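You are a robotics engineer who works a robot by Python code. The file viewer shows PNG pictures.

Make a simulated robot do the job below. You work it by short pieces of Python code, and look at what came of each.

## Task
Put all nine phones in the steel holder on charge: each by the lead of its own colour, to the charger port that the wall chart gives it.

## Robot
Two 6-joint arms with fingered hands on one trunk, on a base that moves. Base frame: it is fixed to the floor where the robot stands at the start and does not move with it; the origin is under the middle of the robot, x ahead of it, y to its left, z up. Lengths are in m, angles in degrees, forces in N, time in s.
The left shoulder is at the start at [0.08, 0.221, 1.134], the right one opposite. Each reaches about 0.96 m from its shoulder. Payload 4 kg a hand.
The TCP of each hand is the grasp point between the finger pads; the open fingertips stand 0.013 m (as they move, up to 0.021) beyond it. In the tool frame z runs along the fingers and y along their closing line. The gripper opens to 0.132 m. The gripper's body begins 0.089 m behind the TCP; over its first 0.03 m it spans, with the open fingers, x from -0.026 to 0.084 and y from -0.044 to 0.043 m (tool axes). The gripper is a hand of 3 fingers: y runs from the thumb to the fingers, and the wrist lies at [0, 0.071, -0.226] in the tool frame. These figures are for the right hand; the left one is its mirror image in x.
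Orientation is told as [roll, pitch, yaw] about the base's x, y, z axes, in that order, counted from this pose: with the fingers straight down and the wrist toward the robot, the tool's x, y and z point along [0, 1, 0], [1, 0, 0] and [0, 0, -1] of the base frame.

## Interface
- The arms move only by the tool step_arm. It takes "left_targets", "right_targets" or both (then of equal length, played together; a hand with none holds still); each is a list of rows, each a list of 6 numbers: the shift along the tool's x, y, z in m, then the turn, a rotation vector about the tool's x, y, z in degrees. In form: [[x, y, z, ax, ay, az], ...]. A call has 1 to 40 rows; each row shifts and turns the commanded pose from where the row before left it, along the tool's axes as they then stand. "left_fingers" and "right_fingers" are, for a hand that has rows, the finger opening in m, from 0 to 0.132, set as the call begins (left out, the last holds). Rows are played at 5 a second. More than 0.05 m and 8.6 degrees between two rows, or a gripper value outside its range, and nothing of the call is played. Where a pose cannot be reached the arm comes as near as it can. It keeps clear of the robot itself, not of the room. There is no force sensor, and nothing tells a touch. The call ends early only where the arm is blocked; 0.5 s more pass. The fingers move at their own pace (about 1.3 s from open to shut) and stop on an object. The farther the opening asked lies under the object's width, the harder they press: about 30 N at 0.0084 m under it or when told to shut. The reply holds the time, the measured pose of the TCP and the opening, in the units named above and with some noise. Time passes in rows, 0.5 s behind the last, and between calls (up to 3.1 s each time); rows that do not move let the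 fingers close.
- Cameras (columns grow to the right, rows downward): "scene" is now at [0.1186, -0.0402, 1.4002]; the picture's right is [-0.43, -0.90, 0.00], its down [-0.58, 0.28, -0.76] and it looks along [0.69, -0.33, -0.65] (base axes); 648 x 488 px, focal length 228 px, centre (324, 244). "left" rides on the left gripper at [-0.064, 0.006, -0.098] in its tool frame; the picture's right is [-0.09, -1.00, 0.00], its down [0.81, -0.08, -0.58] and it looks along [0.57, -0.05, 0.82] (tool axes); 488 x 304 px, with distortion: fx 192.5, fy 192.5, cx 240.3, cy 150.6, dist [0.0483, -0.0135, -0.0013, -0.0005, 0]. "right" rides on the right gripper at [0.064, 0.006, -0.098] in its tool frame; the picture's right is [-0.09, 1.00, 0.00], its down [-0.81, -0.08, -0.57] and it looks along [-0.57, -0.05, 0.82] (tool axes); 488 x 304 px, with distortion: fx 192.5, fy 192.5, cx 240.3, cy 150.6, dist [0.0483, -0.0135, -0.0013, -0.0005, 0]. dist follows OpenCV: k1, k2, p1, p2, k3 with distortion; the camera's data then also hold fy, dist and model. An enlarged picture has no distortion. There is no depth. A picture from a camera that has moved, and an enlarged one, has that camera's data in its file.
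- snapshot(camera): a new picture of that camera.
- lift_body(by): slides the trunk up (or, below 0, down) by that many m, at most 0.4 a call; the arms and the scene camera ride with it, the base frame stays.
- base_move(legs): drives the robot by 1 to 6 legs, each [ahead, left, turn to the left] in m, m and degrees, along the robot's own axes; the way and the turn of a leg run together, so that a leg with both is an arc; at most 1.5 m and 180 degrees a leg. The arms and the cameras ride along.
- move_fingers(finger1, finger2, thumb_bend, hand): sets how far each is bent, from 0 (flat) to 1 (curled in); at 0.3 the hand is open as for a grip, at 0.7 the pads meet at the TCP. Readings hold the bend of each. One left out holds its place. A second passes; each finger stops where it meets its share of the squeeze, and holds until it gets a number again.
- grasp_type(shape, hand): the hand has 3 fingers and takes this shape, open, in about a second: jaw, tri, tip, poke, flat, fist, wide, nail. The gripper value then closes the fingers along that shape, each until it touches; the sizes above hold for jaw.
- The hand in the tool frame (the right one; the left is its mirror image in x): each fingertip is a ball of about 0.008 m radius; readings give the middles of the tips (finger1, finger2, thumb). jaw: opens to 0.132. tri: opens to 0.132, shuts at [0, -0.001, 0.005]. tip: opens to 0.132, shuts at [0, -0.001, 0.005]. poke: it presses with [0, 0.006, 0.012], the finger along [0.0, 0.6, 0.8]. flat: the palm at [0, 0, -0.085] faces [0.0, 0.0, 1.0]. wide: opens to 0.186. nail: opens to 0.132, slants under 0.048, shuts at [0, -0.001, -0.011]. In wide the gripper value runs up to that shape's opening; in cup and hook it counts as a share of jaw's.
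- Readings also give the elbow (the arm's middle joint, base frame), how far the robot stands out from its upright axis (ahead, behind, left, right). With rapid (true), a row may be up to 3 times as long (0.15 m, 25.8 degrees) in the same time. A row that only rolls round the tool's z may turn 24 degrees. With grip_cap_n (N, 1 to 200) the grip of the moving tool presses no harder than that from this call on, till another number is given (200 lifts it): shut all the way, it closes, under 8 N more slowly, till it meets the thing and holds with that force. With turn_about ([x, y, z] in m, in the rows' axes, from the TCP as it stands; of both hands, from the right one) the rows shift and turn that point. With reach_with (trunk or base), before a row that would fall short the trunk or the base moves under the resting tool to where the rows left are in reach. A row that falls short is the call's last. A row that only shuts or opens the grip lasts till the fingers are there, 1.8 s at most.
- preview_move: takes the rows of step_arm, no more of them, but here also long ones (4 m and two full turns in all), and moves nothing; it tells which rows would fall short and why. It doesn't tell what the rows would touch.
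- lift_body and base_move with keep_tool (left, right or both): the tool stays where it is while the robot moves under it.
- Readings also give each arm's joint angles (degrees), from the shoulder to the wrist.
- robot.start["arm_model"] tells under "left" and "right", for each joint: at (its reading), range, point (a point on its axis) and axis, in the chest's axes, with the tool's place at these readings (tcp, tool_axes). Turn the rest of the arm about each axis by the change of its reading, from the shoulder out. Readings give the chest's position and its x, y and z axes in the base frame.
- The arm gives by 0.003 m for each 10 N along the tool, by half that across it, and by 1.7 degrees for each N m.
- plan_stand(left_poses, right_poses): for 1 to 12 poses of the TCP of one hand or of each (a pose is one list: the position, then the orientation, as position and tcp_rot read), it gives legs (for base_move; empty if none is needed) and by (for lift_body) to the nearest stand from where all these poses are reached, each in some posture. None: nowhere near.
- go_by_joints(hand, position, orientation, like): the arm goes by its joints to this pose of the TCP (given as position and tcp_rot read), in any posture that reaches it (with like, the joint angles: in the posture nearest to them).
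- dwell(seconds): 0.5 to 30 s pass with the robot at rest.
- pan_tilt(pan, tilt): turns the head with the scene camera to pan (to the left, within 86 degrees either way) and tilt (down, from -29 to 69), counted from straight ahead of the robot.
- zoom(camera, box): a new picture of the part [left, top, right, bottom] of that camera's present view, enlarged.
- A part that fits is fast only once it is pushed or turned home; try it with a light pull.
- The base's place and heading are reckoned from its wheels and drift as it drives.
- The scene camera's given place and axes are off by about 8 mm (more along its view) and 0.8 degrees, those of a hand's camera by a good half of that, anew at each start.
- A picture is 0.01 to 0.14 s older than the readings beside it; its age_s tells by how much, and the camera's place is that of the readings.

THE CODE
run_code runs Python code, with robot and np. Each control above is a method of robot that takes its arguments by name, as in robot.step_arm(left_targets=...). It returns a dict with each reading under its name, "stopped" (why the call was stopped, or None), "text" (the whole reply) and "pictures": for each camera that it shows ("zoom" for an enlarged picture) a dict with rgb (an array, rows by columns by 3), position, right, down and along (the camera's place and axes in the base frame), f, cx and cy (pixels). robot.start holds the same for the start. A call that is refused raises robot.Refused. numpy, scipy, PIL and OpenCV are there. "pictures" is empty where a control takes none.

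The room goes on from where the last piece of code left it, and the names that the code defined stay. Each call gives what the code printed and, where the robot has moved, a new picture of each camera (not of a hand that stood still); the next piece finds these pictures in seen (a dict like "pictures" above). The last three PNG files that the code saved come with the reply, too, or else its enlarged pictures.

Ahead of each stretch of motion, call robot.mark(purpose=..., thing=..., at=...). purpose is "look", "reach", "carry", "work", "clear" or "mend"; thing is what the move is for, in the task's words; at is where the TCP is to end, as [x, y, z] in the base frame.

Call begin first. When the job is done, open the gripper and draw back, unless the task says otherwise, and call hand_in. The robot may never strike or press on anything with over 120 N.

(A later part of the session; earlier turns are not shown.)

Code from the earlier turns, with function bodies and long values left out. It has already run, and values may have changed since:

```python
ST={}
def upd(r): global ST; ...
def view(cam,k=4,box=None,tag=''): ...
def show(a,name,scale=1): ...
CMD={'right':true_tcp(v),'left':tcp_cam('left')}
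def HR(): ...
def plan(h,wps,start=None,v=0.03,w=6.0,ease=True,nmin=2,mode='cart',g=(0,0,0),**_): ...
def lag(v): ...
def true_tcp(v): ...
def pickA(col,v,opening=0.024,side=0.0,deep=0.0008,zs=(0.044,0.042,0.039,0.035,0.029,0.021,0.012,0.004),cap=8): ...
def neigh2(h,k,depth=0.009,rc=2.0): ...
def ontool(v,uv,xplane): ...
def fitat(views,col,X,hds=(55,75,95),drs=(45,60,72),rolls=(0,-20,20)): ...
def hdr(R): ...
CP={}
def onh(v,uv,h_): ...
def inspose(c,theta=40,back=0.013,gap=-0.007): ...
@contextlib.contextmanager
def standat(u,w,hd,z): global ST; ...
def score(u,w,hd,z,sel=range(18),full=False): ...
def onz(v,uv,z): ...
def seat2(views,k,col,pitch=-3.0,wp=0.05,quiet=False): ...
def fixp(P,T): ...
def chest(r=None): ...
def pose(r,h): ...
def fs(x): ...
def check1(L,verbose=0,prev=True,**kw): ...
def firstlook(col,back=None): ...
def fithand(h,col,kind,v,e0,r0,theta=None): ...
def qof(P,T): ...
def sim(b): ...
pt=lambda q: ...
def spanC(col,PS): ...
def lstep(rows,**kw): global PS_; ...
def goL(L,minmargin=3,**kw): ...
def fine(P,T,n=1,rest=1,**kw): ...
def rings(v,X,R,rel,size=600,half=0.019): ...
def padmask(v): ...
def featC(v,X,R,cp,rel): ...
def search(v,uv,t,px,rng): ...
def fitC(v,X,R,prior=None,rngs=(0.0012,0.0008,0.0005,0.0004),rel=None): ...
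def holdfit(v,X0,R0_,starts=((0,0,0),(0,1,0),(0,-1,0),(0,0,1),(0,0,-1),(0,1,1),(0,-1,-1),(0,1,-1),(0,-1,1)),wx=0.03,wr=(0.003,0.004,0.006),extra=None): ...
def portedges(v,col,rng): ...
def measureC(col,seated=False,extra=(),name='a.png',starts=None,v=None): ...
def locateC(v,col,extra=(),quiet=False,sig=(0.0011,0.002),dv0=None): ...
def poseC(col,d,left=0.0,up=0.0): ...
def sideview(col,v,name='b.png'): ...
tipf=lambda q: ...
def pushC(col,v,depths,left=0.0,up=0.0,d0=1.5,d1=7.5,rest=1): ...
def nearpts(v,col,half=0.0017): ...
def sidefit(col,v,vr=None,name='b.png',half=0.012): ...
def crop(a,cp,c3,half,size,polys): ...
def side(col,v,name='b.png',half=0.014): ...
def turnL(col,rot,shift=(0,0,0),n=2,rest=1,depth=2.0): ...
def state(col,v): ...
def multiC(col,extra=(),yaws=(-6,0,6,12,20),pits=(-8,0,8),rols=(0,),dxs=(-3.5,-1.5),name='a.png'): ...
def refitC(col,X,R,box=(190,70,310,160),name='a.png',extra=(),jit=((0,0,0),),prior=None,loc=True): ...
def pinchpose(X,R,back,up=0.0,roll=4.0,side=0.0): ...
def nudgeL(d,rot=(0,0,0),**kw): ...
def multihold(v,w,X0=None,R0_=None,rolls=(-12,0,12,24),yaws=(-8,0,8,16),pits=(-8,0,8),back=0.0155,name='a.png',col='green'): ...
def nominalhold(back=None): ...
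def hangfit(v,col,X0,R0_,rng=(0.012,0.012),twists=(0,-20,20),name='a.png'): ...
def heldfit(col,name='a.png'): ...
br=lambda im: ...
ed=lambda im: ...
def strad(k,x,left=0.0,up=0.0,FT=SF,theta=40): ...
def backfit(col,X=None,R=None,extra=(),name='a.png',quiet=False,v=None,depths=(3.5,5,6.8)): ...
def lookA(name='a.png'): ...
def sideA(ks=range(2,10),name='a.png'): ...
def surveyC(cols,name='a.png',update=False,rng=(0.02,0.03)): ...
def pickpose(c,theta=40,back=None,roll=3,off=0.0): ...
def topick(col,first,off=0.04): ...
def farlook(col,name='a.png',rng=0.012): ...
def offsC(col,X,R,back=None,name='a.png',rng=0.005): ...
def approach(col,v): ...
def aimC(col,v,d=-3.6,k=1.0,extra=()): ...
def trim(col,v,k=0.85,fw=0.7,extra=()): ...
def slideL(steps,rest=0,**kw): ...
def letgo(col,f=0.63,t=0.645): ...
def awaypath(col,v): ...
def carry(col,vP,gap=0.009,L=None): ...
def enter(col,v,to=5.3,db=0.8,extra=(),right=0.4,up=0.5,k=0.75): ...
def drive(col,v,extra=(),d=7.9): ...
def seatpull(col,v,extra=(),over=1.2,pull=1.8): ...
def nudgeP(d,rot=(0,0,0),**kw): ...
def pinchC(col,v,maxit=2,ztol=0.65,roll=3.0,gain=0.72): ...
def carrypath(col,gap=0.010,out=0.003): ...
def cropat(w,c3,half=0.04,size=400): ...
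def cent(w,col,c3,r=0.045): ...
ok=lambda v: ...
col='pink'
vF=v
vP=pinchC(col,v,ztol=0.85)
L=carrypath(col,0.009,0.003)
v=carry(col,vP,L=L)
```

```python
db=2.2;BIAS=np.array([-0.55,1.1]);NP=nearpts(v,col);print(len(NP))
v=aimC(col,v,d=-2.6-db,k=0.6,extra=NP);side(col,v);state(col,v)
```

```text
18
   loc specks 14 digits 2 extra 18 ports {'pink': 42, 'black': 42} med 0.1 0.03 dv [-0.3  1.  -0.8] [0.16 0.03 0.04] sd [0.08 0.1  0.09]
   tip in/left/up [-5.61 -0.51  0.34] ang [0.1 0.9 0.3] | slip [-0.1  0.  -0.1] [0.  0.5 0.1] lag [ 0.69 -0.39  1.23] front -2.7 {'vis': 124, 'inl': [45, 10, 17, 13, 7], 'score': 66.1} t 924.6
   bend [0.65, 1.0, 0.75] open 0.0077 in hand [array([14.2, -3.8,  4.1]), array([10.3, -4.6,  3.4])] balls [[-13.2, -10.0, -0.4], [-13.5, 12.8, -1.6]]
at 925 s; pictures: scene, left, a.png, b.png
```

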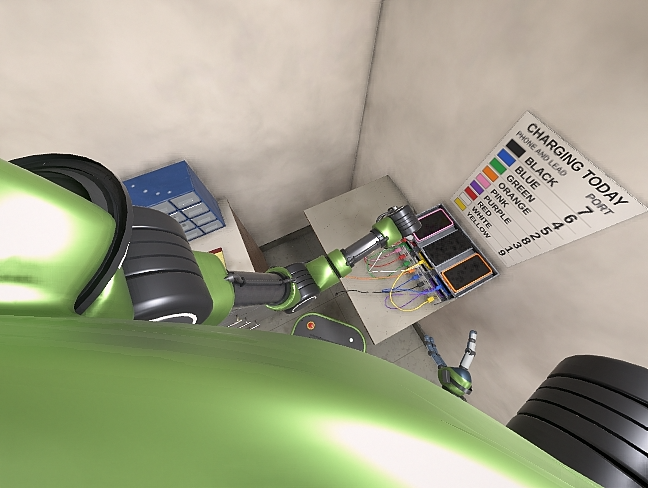

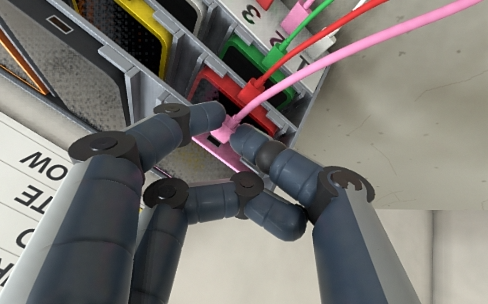

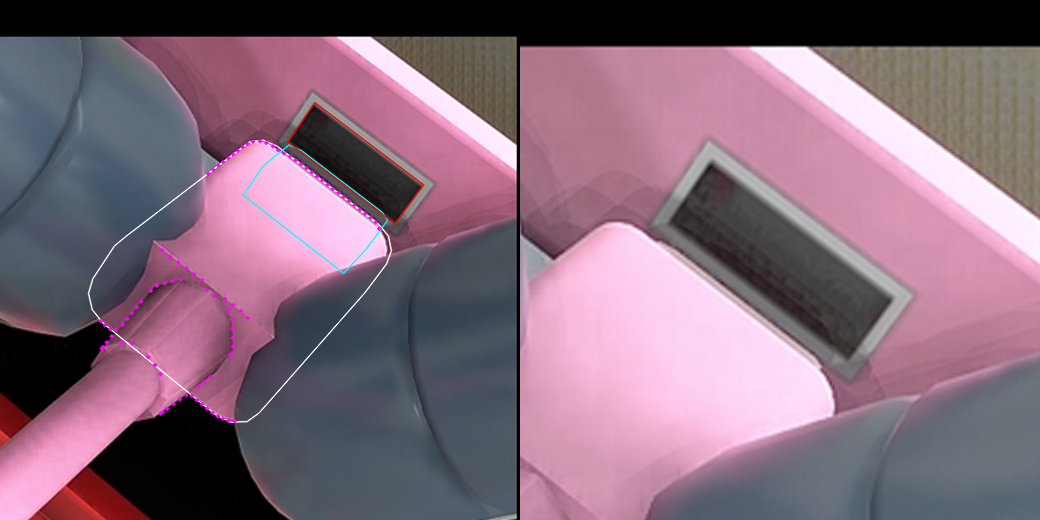

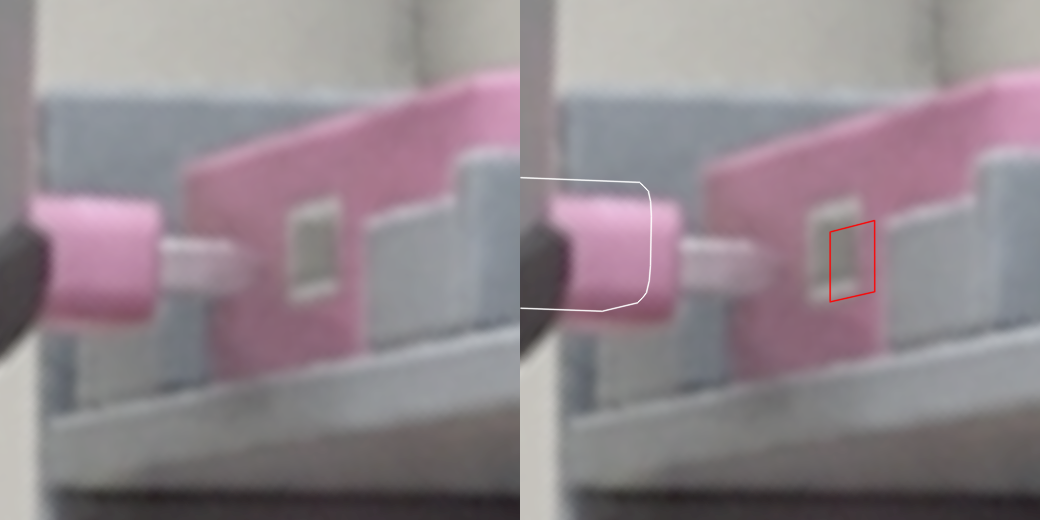

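```python
db=2.4;BIAS=np.array([-0.6,1.2]);v=enter(col,v,to=5.4,db=db,extra=NP)
```

```text
slide [ 8.6 -0.5  1.1]
   loc specks 14 digits 1 extra 18 ports {'pink': 17, 'black': 42} med 0.09 0.06 dv [-1.2 -0.3 -0.1] [ 0.09 -0.17 -0.07] sd [0.1 0.1 0.1]
   tip in/left/up [-0.19 -0.04  1.25] ang [ 0.1  2.5 -0. ] | slip [-0.7  0.1 -0.5] [ 0.1  1.5 -0.3] lag [ 3.18 -1.25  0.81] front 1.07 {'vis': 123, 'inl': [50, 12, 16, 11, 4], 'score': 70.9} t 926.0
   bend [0.66, 1.0, 0.75] open 0.0077 in hand [array([13.5, -3.7,  3.6]), array([10.3, -3.1,  3.3])] balls [[-12.5, -10.2, -0.3], [-12.9, 12.6, -1.4]]
at 926 s; pictures: scene, left, a.png, b.png
```

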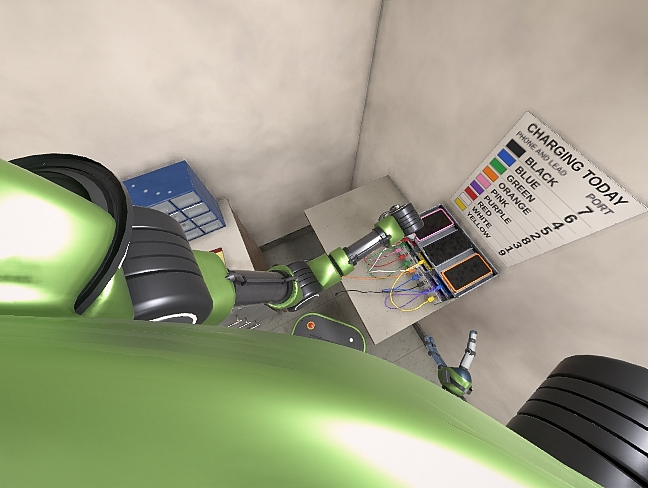

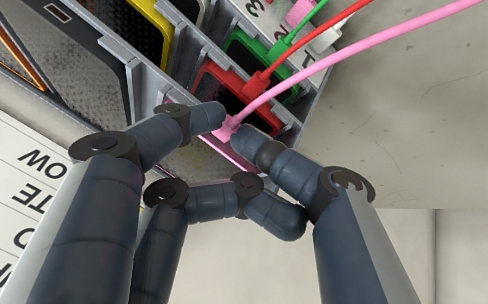

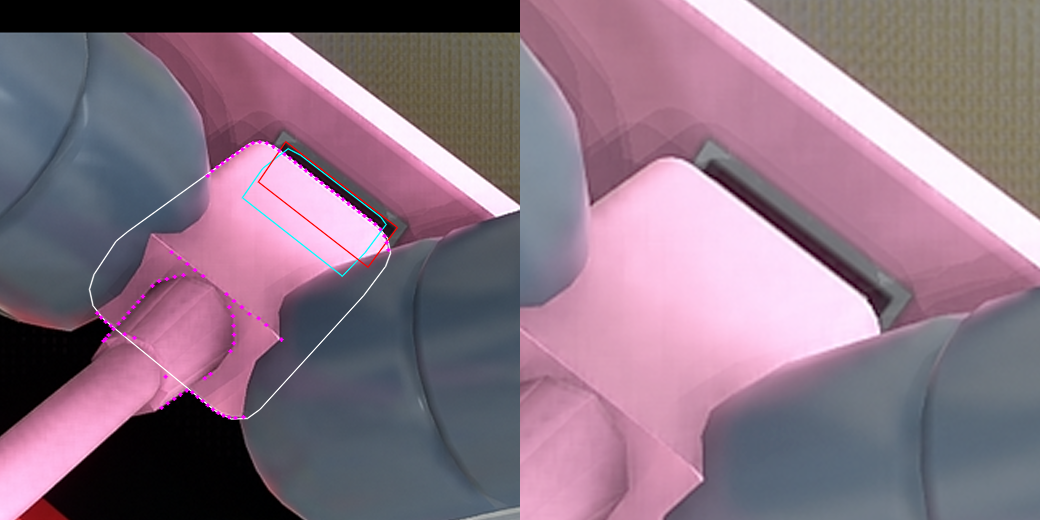

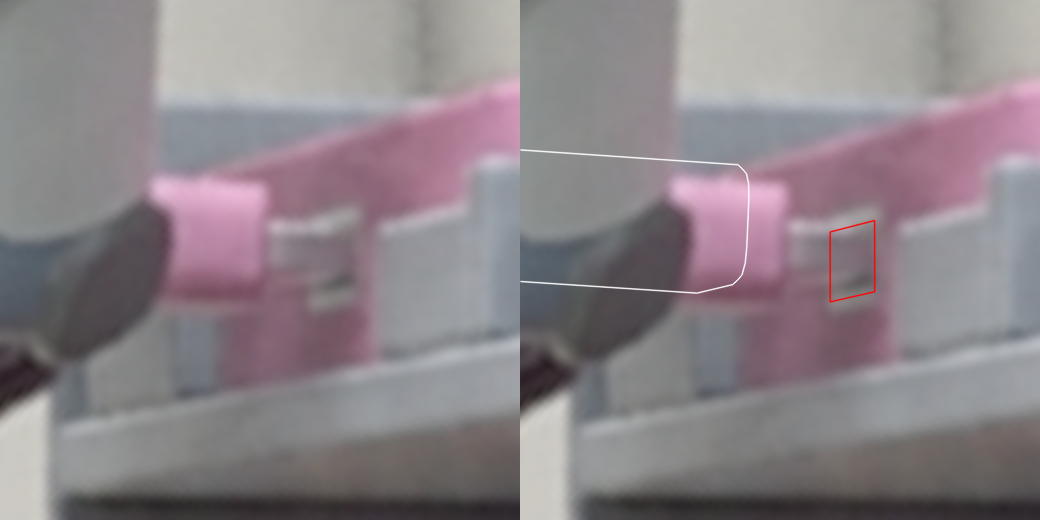

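```python
slideL([(0.8,-0.2,-0.7),(1.3,-0.1,-0.4),(1.5,0,0)],rest=1,grip_cap_n=30)
v=measureC(col,seated=True,extra=NP);state(col,v);side(col,v)
```

```text
slide [ 3.6 -0.3 -1.1]
   loc specks 14 digits 1 extra 18 ports {'pink': 16, 'black': 42} med 0.09 0.07 dv [-1.2  2.4 -0.5] [-0.03 -0.1  -0.04] sd [0.1 0.1 0.1]
   tip in/left/up [ 1.15 -0.16  1.41] ang [-0.3 -3.1  0.3] | slip [-0.7  0.4  1.6] [-0.4 -5.8  0.3] lag [ 4.83 -1.04  1.79] front 1.08 {'vis': 131, 'inl': [53, 13, 16, 13, 6], 'score': 73.9} t 926.9
   bend [0.66, 1.0, 0.75] open 0.0077 in hand [array([12.8, -3.6,  5.1]), array([10. , -8.9,  3. ])] balls [[-12.0, -10.5, -0.7], [-11.9, 12.5, -2.5]]
at 927 s; pictures: scene, a.png, b.png
```

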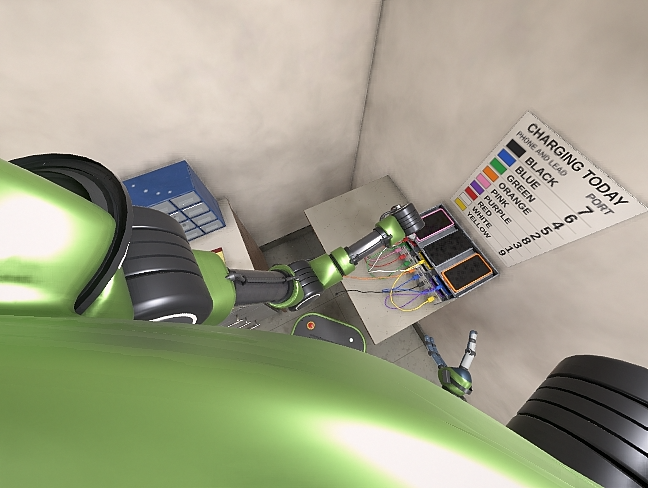

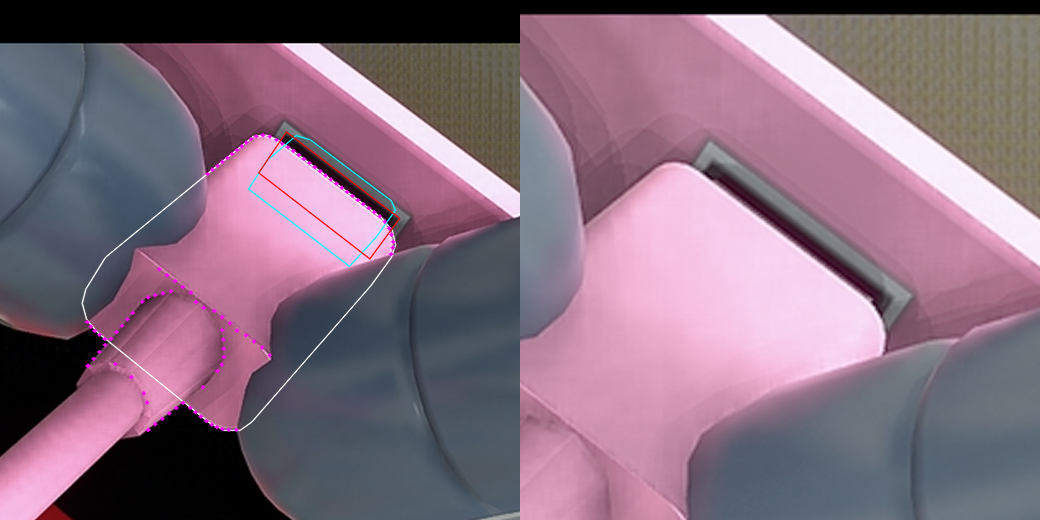

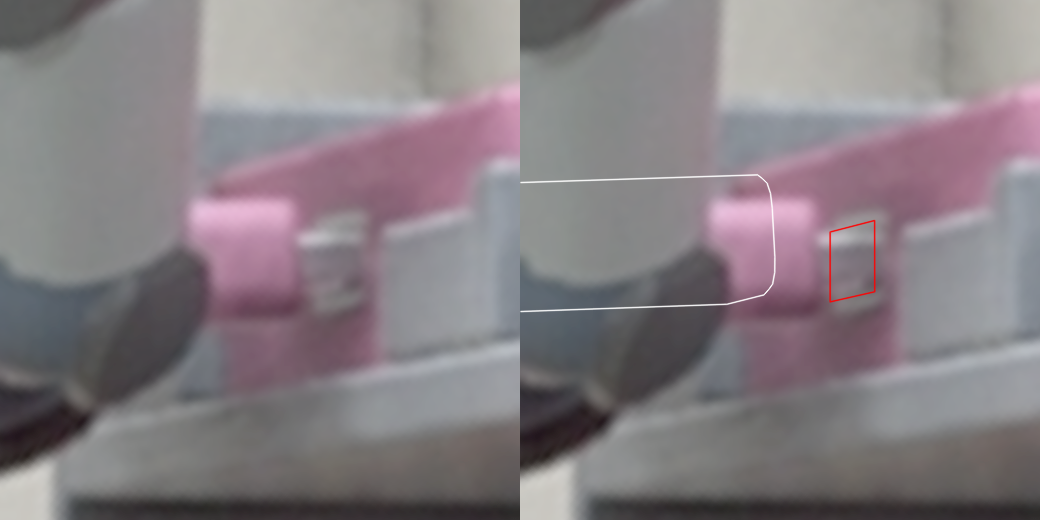

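```python
slideL([(1.2,0,0.6),(1.5,0,0.4),(1.6,0,0.2),(1.6,0,0)],rest=1)
v=measureC(col,seated=True,extra=NP);state(col,v);side(col,v)
```

```text
slide [5.9 0.  1.2]
   loc specks 12 digits 1 extra 17 ports {'black': 28} med 0.07 0.07 dv [0.6 1.5 0.1] [ 0.07 -0.08 -0.02] sd [0.14 0.16 0.12]
   tip in/left/up [ 5.49 -0.18  1.16] ang [-1.   0.2 -0.1] | slip [-1.   0.2 -1. ] [-0.8  3.3 -0.2] lag [ 5.44 -0.89  1.8 ] front 3.47 {'vis': 129, 'inl': [52, 11, 16, 14, 3], 'score': 74.0} t 928.1
   bend [0.66, 1.0, 0.76] open 0.0077 in hand [array([11.9, -3.3,  4.1]), array([ 9.2, -5.6,  3. ])] balls [[-11.3, -10.2, -0.6], [-10.8, 12.3, -2.0]]
at 928 s; pictures: scene, left, a.png, b.png
```

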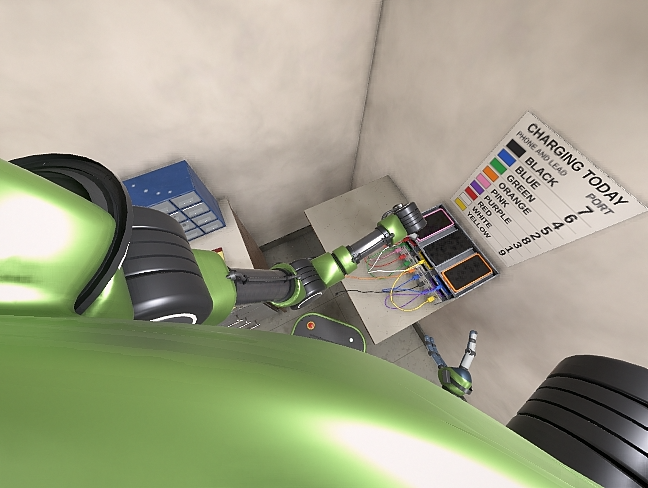

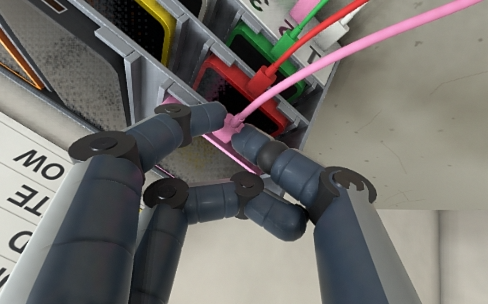

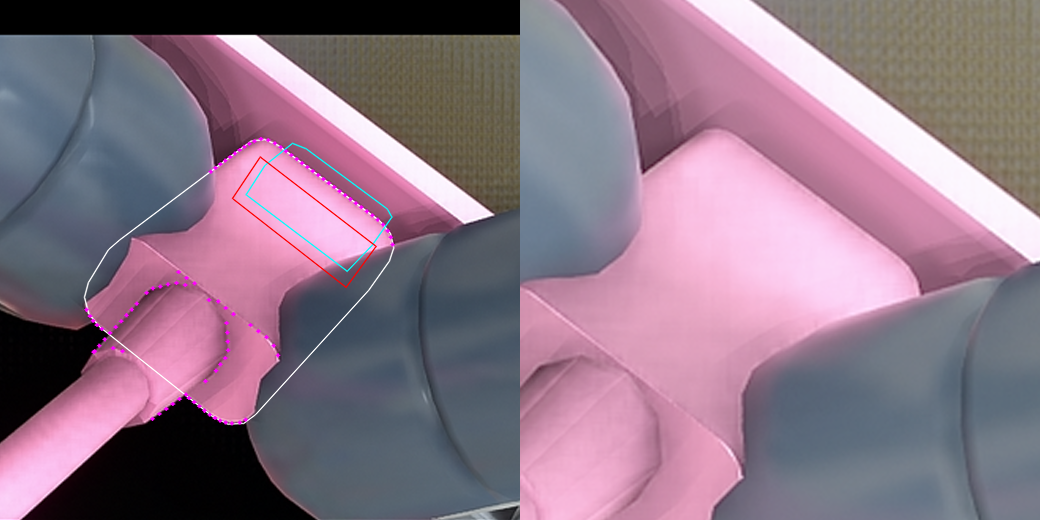

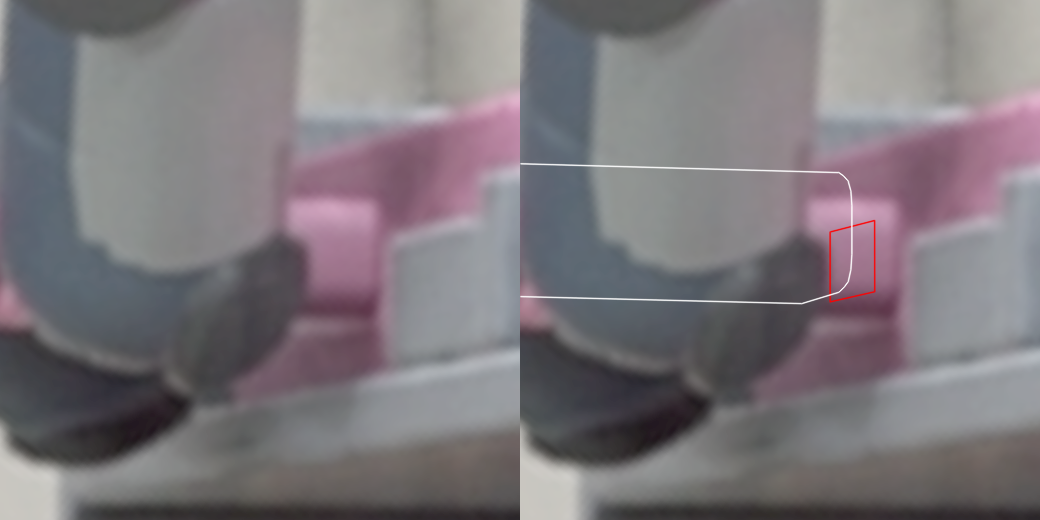

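```python
v=seatpull(col,v,NP,over=0.8)
```

```text
slide [-7.2 -0.  -0.7]
   loc specks 12 digits 1 extra 17 ports {'black': 32} med 0.11 0.05 dv [-0.6  0.8 -0.1] [ 0.05 -0.19  0.06] sd [0.15 0.15 0.13]
   tip in/left/up [ 5.23 -0.66  1.15] ang [-1.   0.9  0.7] | slip [ 0.7  0.2 -0.3] [0.  0.9 0.6] lag [-0.78 -0.13  0.87] front 3.44 {'vis': 127, 'inl': [52, 13, 16, 12, 5], 'score': 73.6} t 929.2
   bend [0.66, 1.0, 0.76] open 0.0079 in hand [array([12.6, -3. ,  4. ]), array([ 9.2, -4.7,  3.7])] balls [[-12.1, -10.2, -0.6], [-11.4, 12.2, -1.9]]
at 929 s; pictures: scene, a.png, b.png
```

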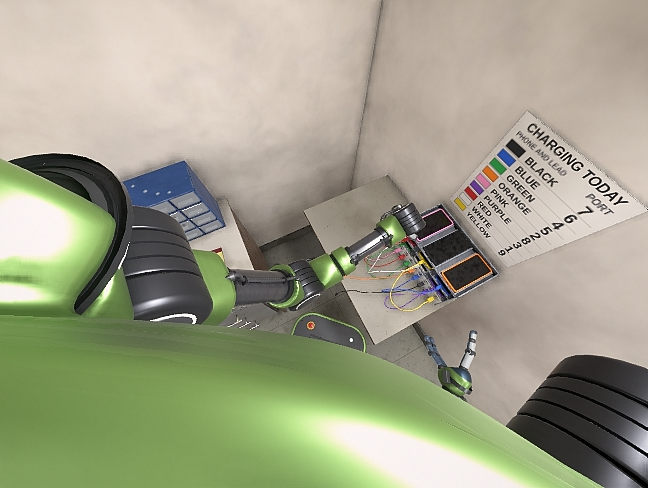

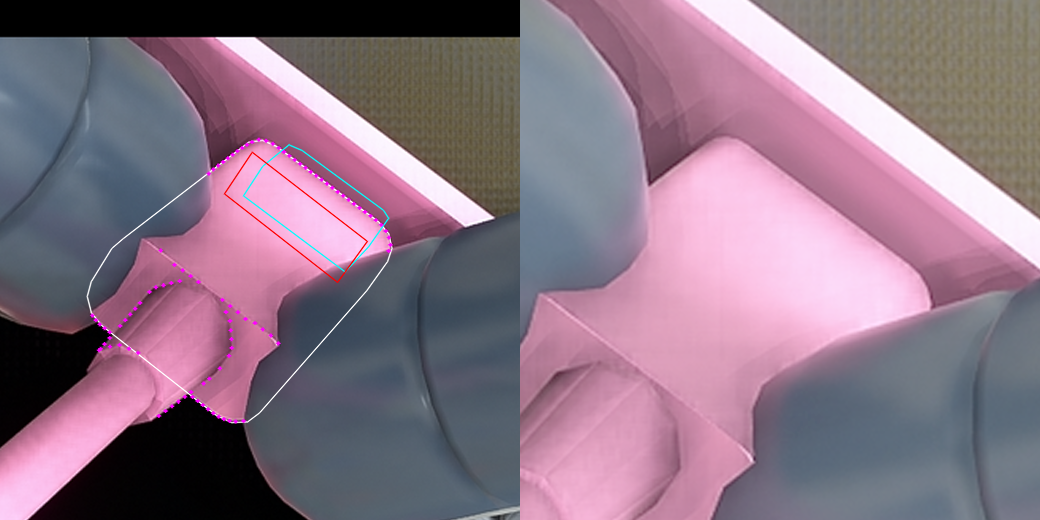

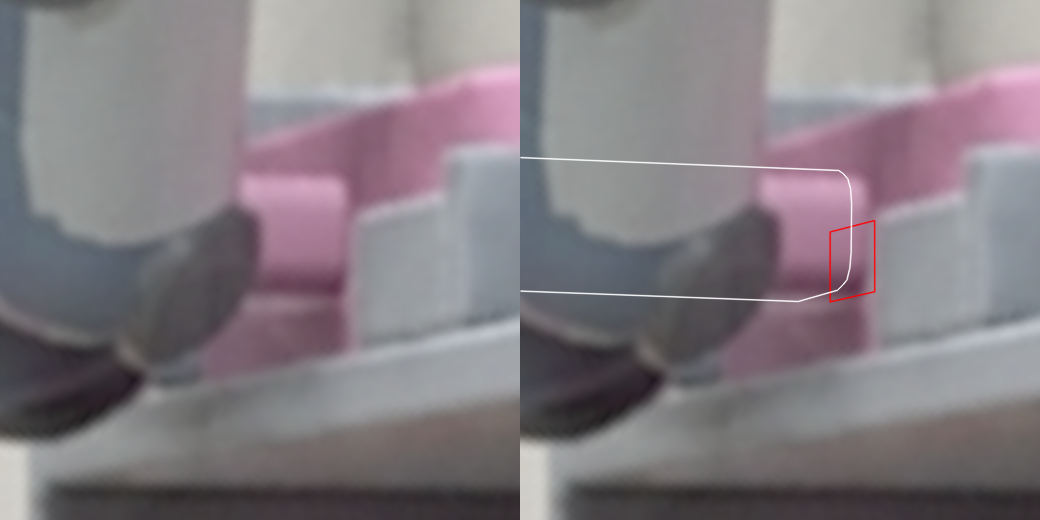

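```python
v=letgo(col,0.635,0.64);side(col,v);vB=v
col='black';A_,first=awaypath('pink',vB);E1=1.2
L=A_+topick(col,first);PS=check1(L,v=0.03,w=7,mode='hyb',verbose=2)
print((HR().T@CP[col][1]).round(2))
sav=CMD['left'];CMD['left']=pickpose(col);L2=carrypath(col,0.009,0.003);PS2=check1(L2,v=0.03,w=7,mode='hyb',verbose=2,prev=False);print(spanC(col,PS2).round(3));CMD['left']=sav
```

```text
loc specks 9 digits 1 extra 17 ports {'black': 33} med 0.09 0.06 dv [-0.4  0.8 -0.2] [ 0.05 -0.21  0.06] sd [0.15 0.18 0.13]
   front [-0.97  0.06  0.86] tip [6.03 0.03 1.01] ang [-3.7 -1.2 -0.3] lag [-0.23  0.19  0.62] {'vis': 182, 'inl': [110, 15, 15, 9, 6], 'score': 125.9} balls [[-12.9, -16.3, 2.7], [-18.6, 24.3, -9.1]]
   front 3.38 [0.63, 1.0, 0.64]
  left 32 rows margin 22 jump 7 {'wall': (198, 0), 'holder': (20, 0), 'table': (38, 28), 'desk': (129, 31), 'body': (37, 30)} right arm 319 end q [ -0. -19.  77.  59. -86.  22.]
     0 [0.11  0.015 0.18 ] [-40.  17.  83. -22. -86. -58.]
     2 [0.11  0.052 0.206] [-39.  12.  94. -22. -92. -61.]
     4 [0.107 0.089 0.209] [-39.   6. 103. -21. -93. -60.]
     6 [0.103 0.119 0.208] [-37.  -0. 109. -15. -92. -54.]
     8 [0.099 0.145 0.205] [-33.  -6. 113.  -6. -91. -45.]
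     10 [0.095 0.168 0.202] [-30. -10. 115.   4. -90. -35.]
     12 [0.092 0.19  0.197] [-27. -15. 117.  13. -90. -25.]
     14 [0.089 0.212 0.192] [-24. -18. 118.  20. -89. -18.]
     16 [0.086 0.233 0.178] [-22. -21. 117.  26. -88. -12.]
     18 [0.084 0.254 0.154] [-19. -23. 115.  32. -88.  -6.]
     20 [0.081 0.273 0.125] [-16. -25. 111.  38. -87.  -0.]
     22 [0.079 0.292 0.093] [-13. -25. 106.  43. -87.   5.]
     24 [0.077 0.309 0.061] [-10. -25. 100.  48. -87.  10.]
     26 [0.075 0.325 0.03 ] [ -7. -24.  94.  52. -86.  15.]
     28 [ 0.072  0.34  -0.005] [ -3. -22.  85.  56. -86.  19.]
     30 [ 0.07   0.349 -0.032] [ -1. -19.  78.  59. -86.  21.]
[[ 0.11 -0.96  0.27]
 [ 0.26  0.29  0.92]
 [-0.96 -0.03  0.28]]
  left 32 rows margin 20 jump 6 {'wall': (213, 31), 'holder': (26, 31), 'table': (29, 3), 'desk': (127, 0), 'body': (46, 2)} right arm 209 end q [-58.  14.  84. -37. -89. -38.]
     0 [ 0.062  0.331 -0.06 ] [ -6. -15.  68.  63. -80.  21.]
     2 [ 0.059  0.332 -0.022] [ -7. -20.  80.  61. -82.  25.]
     4 [0.059 0.323 0.009] [-10. -23.  89.  58. -81.  21.]
     6 [0.06  0.306 0.034] [-14. -24.  94.  53. -80.  15.]
     8 [0.06  0.289 0.06 ] [-17. -24.  99.  47. -80.   9.]
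     10 [0.059 0.273 0.091] [-21. -25. 105.  41. -80.   5.]
     12 [0.058 0.255 0.124] [-25. -24. 111.  34. -81.   1.]
     14 [0.055 0.236 0.155] [-29. -23. 115.  26. -82.  -3.]
     16 [0.052 0.216 0.178] [-33. -21. 118.  18. -83.  -7.]
     18 [0.048 0.196 0.19 ] [-37. -18. 118.  10. -84. -11.]
     20 [0.043 0.174 0.191] [-42. -14. 116.   0. -86. -16.]
     22 [0.034 0.153 0.19 ] [-48. -10. 113. -12. -88. -22.]
     24 [0.024 0.13  0.189] [-54.  -5. 108. -25. -91. -28.]
     26 [0.015 0.103 0.187] [-58.   1. 101. -34. -94. -33.]
     28 [0.007 0.069 0.184] [-59.   8.  93. -38. -95. -37.]
     30 [0.005 0.03  0.177] [-58.  13.  85. -37. -89. -38.]
[0.324 0.321 0.318 0.313 0.307 0.3   0.293 0.286 0.281 0.277 0.274 0.272 0.27  0.269 0.268 0.267 0.265 0.262 0.256 0.249 0.241 0.233 0.224 0.216 0.207 0.198 0.19  0.181 0.173 0.161 0.158 0.158]
at 930 s; pictures: scene, left, a.png, b.png
```

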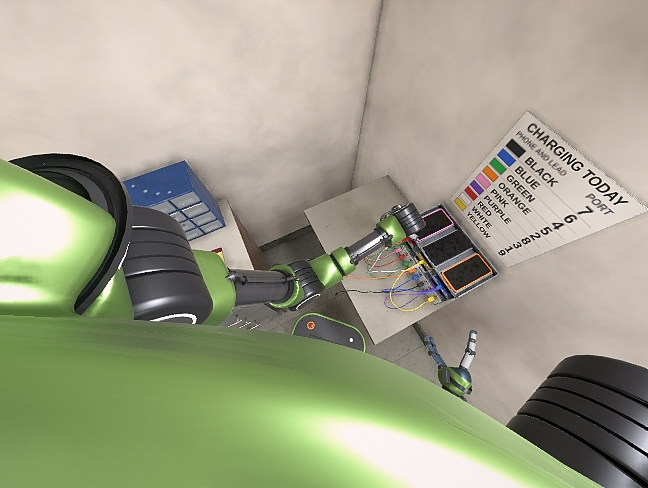

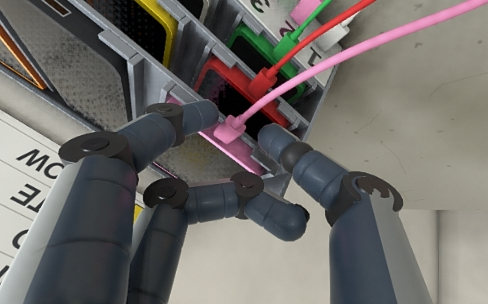

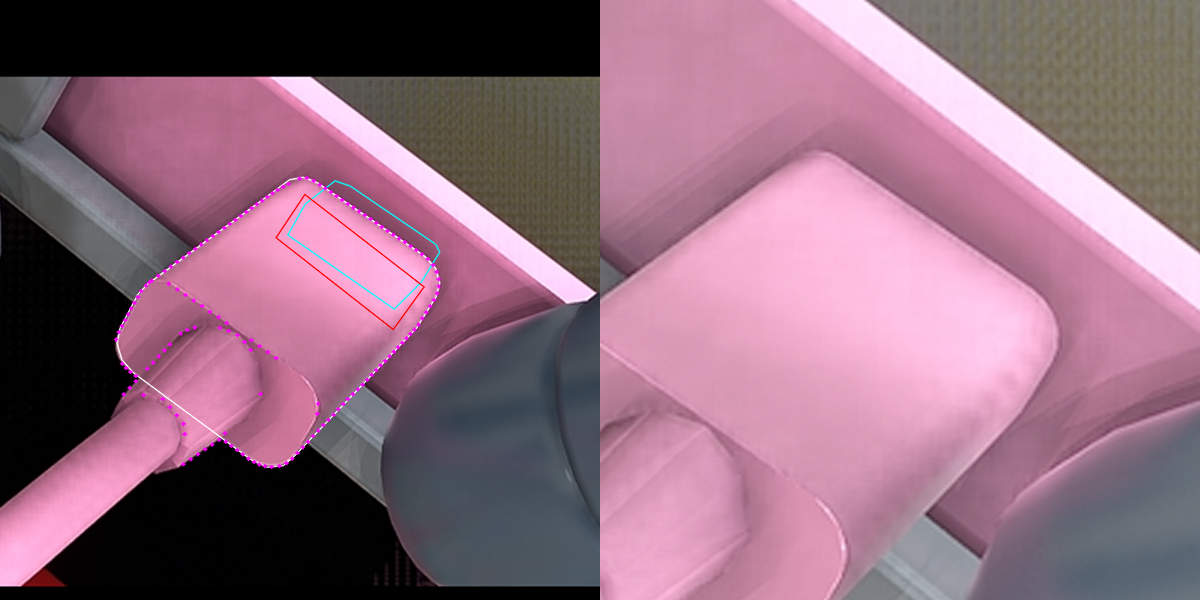

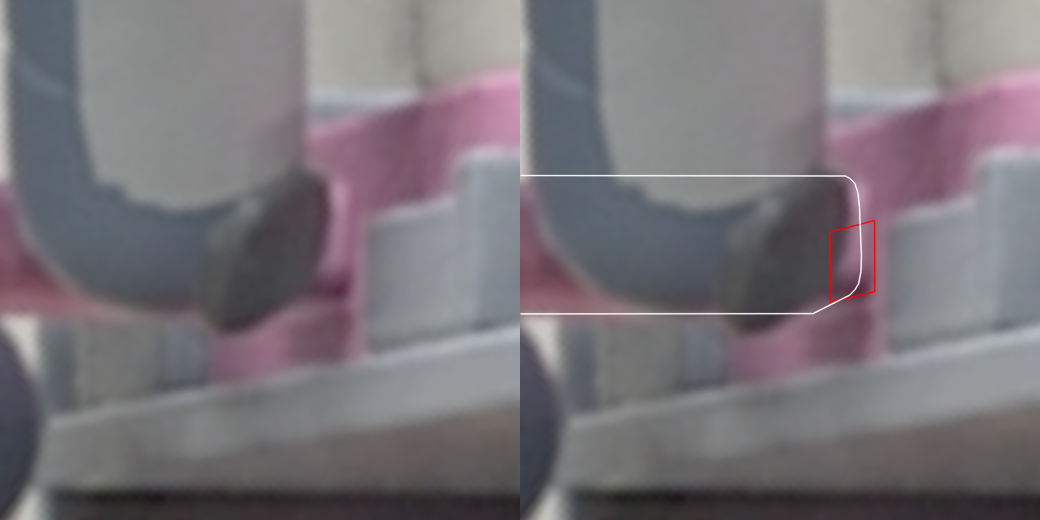

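```python
rows,_,_=plan('left',L,start=CMD['left'],v=0.03,w=7,mode='hyb')
r2,_,_=plan('left',L+[pickpose(col)],start=CMD['left'],v=0.03,w=7,mode='hyb');t=robot.preview_move(left_targets=np.array(r2).tolist())['text'];print(len(r2),t[:200]);assert 'fall short' not in t
robot.mark(purpose='reach',thing='black lead, phone-end plug',at=pickpose(col)[0].round(3).tolist())
lstep(rows,grip_cap_n=24)
v=farlook(col)
```

```text
34 every row is in reach
left fingertips at the last pose, as now bent (base frame): [[0.761, -0.093, 0.786], [0.73, -0.047, 0.825], [0.721, -0.081, 0.791]]
   black [ 0.0674  0.3252 -0.086 ] in hand [array([ 39.8,   2.5, -30.9]), array([-0.5,  1.5,  1.8])] {'vis': 185, 'inl': [106, 23, 18, 18, 10], 'score': 139.2}
   moved [ 1.8 -2.  -0.6] along ray 1.4 [2.6 1.6 1.6] specks 0 [0. 0. 0.]
at 938 s; pictures: scene, left, a.png
```

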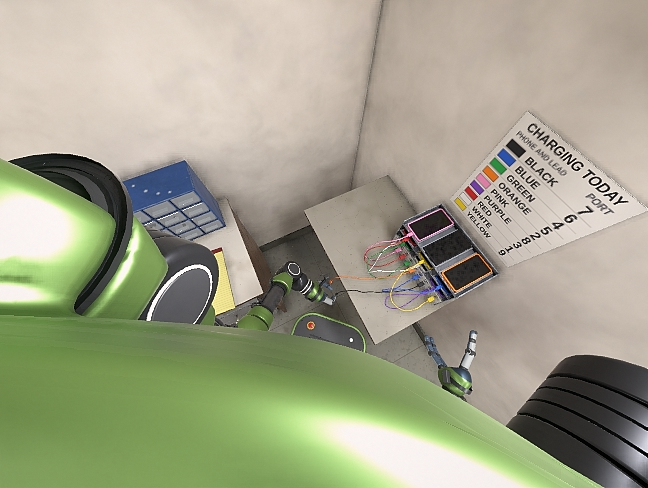

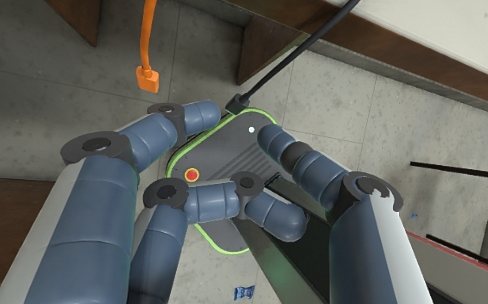

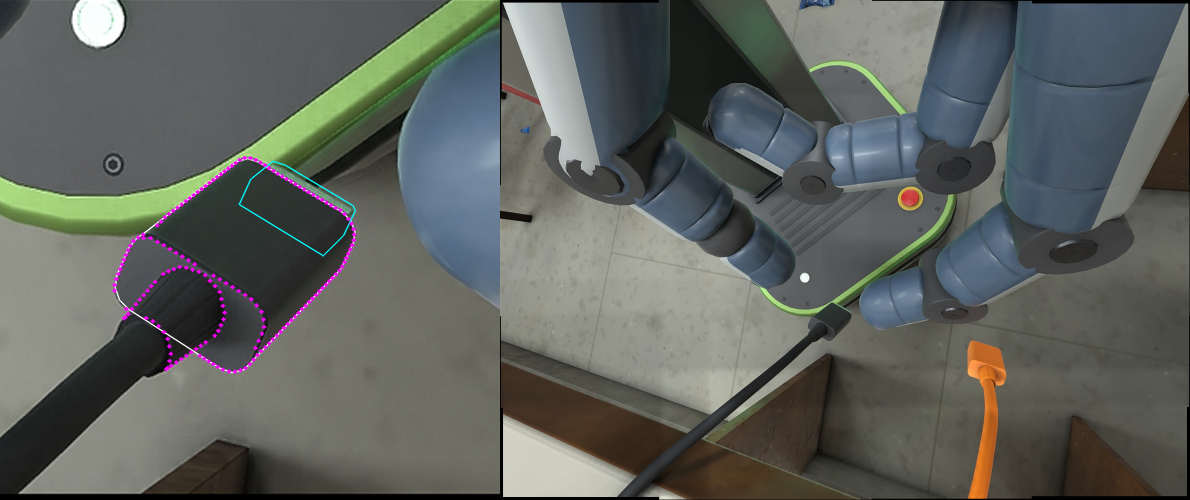

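```python
vF=v
sv=view('scene',6,(352,235,448,317),'leads');show(sv['rgb'],'b.png')
```

```text
at 938 s; pictures: b.png
```

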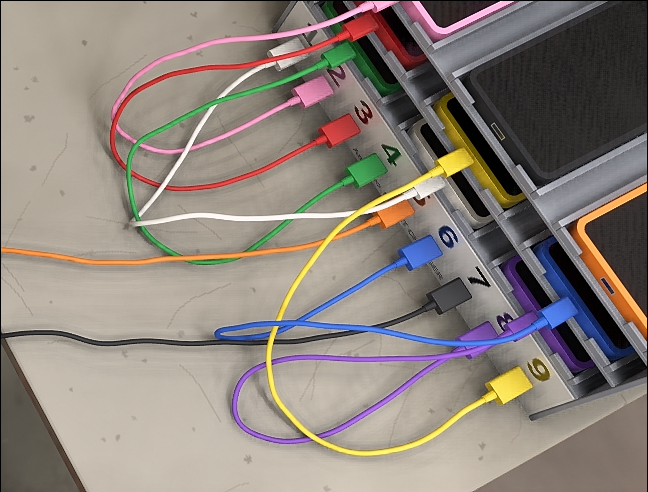

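```python
v=approach(col,vF)
```

```text
left 5 rows margin 30 jump 5 {'wall': (502, 4), 'holder': (307, 4), 'table': (35, 4), 'desk': (120, 4), 'body': (49, 0)} right arm 366 end q [ -3. -10.  60.  62. -83.  16.]
   black [ 0.0658  0.3255 -0.0865] in hand [array([13.4,  1.2, -2.7]), array([-3. ,  0.6, -0.1])] {'vis': 180, 'inl': [106, 23, 14, 13, 8], 'score': 127.4}
   t 939.2 off [-0.84  0.02 -2.69] z to line -2.25 [-3.   0.6 -0.1] balls [[-10.4, -20.2, 3.0], [-16.3, 21.2, 0.7]]
at 939 s; pictures: scene, left, a.png
```

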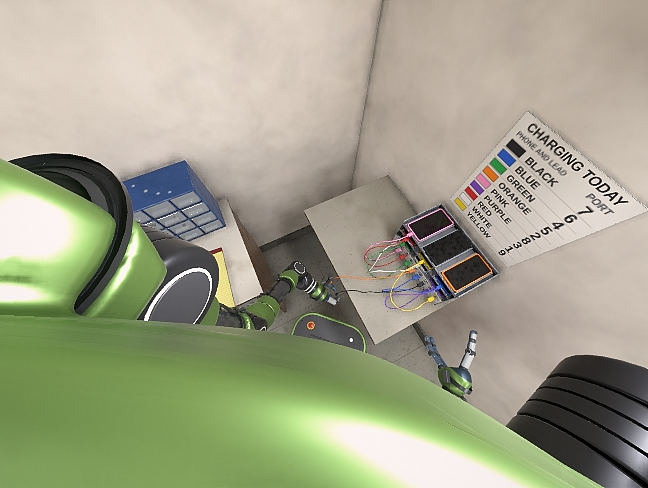

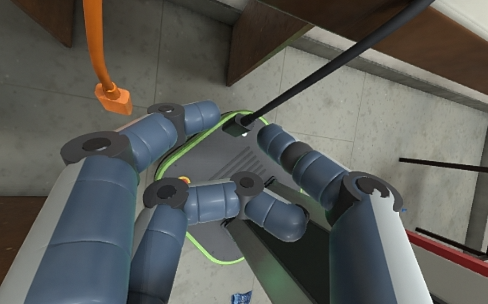

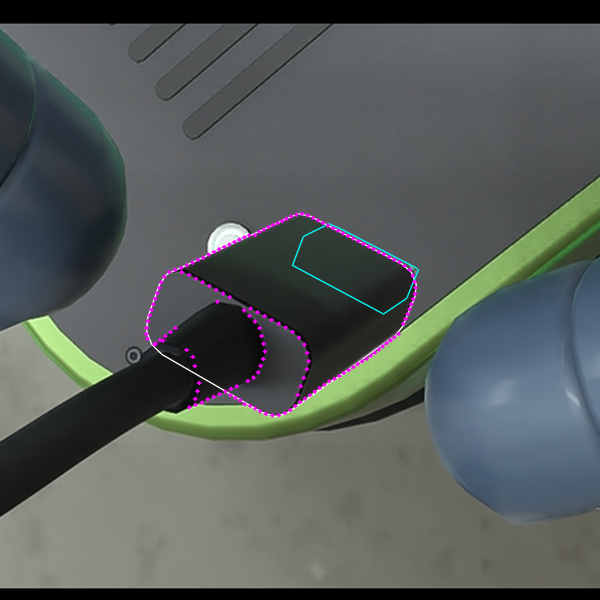

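```python
vP=pinchC(col,v,ztol=0.85)
```

```text
black [ 0.0656  0.3254 -0.0865] in hand [array([13.3,  1.1, -2.2]), array([-3. ,  0.6, -0. ])] {'vis': 178, 'inl': [90, 23, 16, 13, 8], 'score': 118.2}
   t 939.6 off [-0.86 -0.11 -2.21] z to line -1.82 [-3.   0.6 -0. ] balls [[-10.4, -20.0, 2.5], [-16.2, 21.4, 0.2]]
closed [0.72, 0.99, 0.75] 0.0 [[-0.0126, 0.0045, -0.0001], [0.0002, 0.0014, 0.0005]] t 940.5
   held [array([12.2, -4.8, -2. ]), array([ 34.5,  -1.5, -23.2])] balls [[-17.1, -5.6, 4.2], [-13.8, 7.1, 3.0]] {'vis': 26, 'inl': [0, 0, 1, 0, 4], 'score': 2.5}
at 941 s; pictures: scene, left, a.png
```

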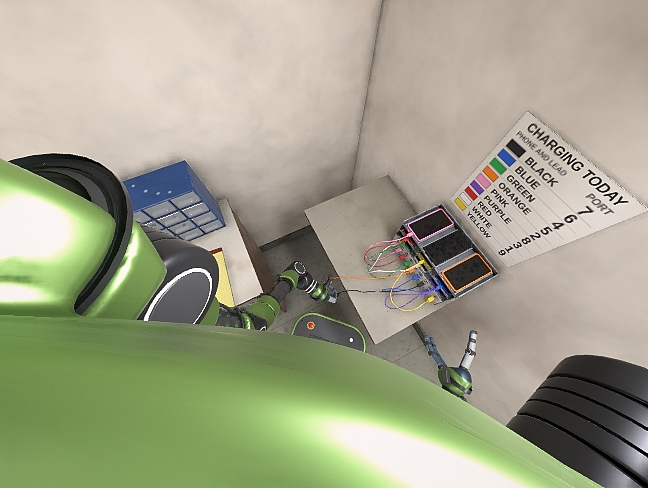

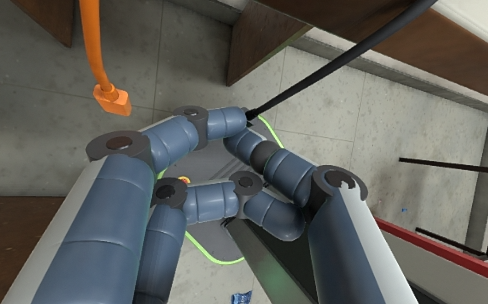

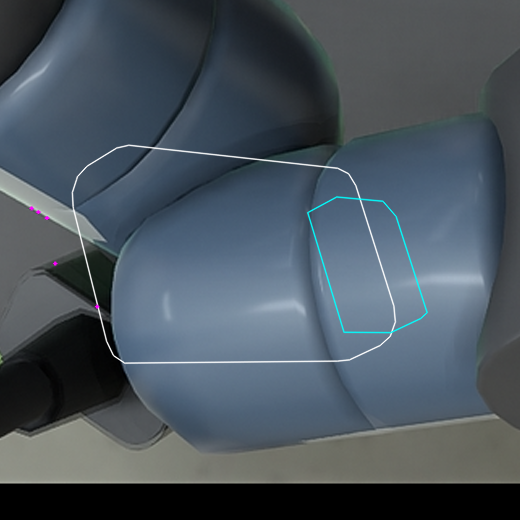

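```python
robot.mark(purpose='mend',thing='black lead, phone-end plug: pinch again',at=CMD['left'][0].round(3).tolist())
upd(robot.move_fingers(finger1=0.635,thumb_bend=0.64,hand='left'))
v=offsC(col,*CP[col],rng=0.008);print(ST['left_bend'],ST['left_fingertips'],lag(v))
```

```text
black [ 0.0639  0.3223 -0.0882] in hand [array([15.1,  2.1, -5.7]), array([-0.2,  2.5,  0.3])] {'vis': 179, 'inl': [102, 25, 17, 12, 7], 'score': 124.7}
   t 941.9 off [ 0.88  0.86 -5.74] z to line -5.0 [-0.2  2.5  0.3] balls [[-12.8, -18.9, 5.3], [-18.7, 20.0, 1.4]]
[0.63, 1.0, 0.64] [[-0.0125, 0.0184, 0.0053], [0.0123, -0.0216, -0.044], [0.0002, -0.019, 0.0042]] [-0.24 -0.3  -0.35]
at 942 s; pictures: scene, left, a.png
```

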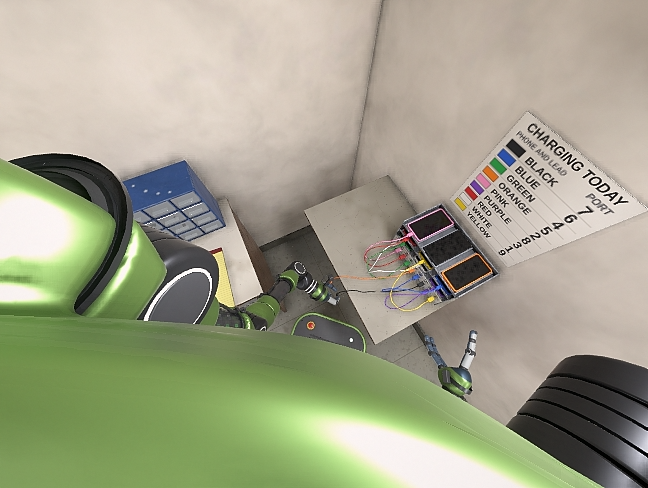

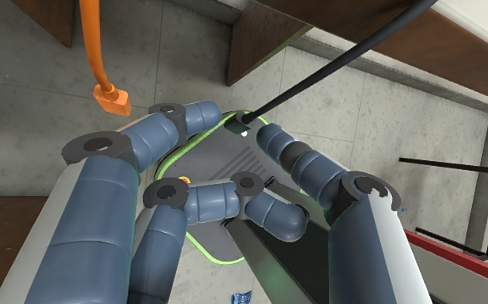

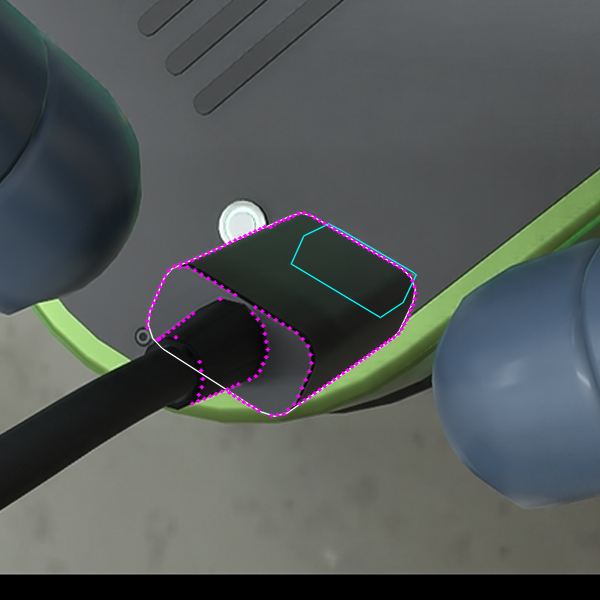

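```python
Z0=-0.65
X,R=v['plug'];CMD['left']=true_tcp(v);nudgeP([0.7,0.3,(v['ez']-Z0)*0.92-0.1],[2.8,2.0,0])
v=offsC(col,X,R)
```

```text
black [ 0.0647  0.3234 -0.0877] in hand [array([15.2,  2.4, -1.1]), array([-3.1,  0.1,  0.4])] {'vis': 178, 'inl': [103, 24, 16, 13, 7], 'score': 127.3}
   t 943.2 off [ 0.95  1.22 -1.13] z to line -0.25 [-3.1  0.1  0.4] balls [[-12.7, -19.3, 0.3], [-18.6, 19.7, -1.4]]
at 943 s; pictures: scene, left, a.png
```

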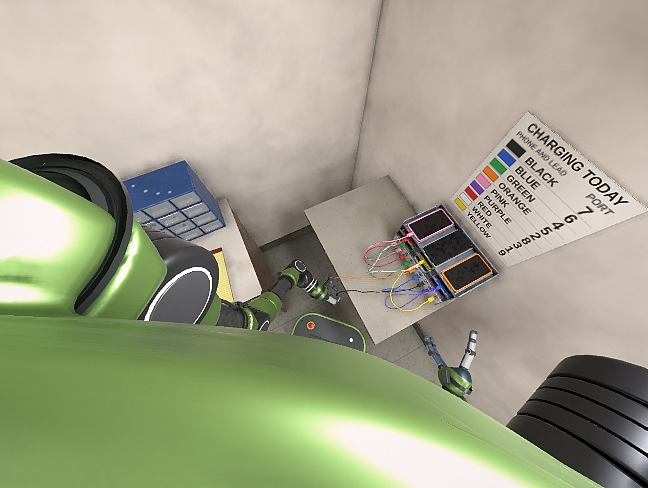

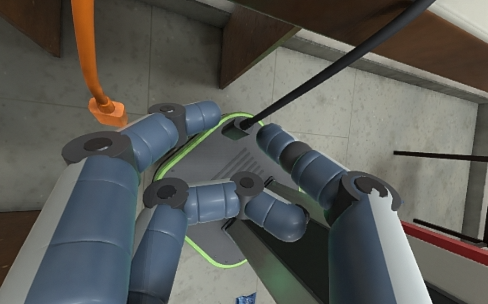

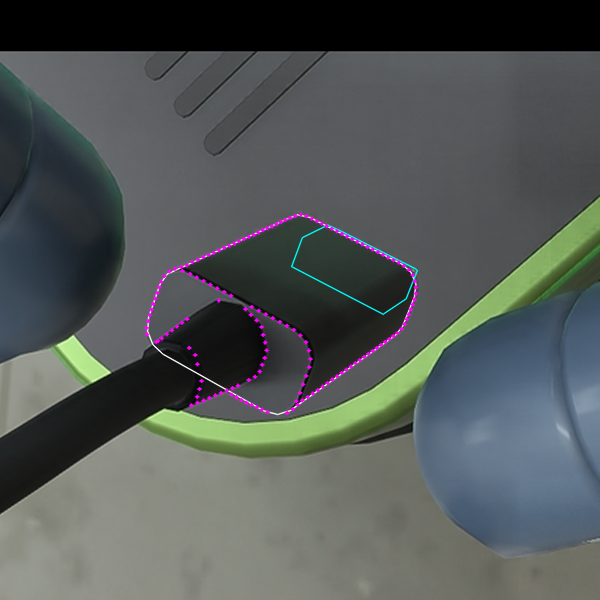

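```python
vP=pinchC(col,v,ztol=0.6,maxit=0)
```

```text
closed [0.65, 1.0, 0.74] 0.0081 [[-0.0115, 0.0165, 0.0048], [0.0001, -0.0028, 0.0005]] t 944.3
   held [array([15.5, -3.7,  3.7]), array([10.6, -2.8,  3.3])] balls [[-13.9, -10.6, -0.5], [-14.8, 12.3, -0.9]] {'vis': 107, 'inl': [45, 12, 15, 10, 12], 'score': 68.8}
at 944 s; pictures: scene, left, a.png
```

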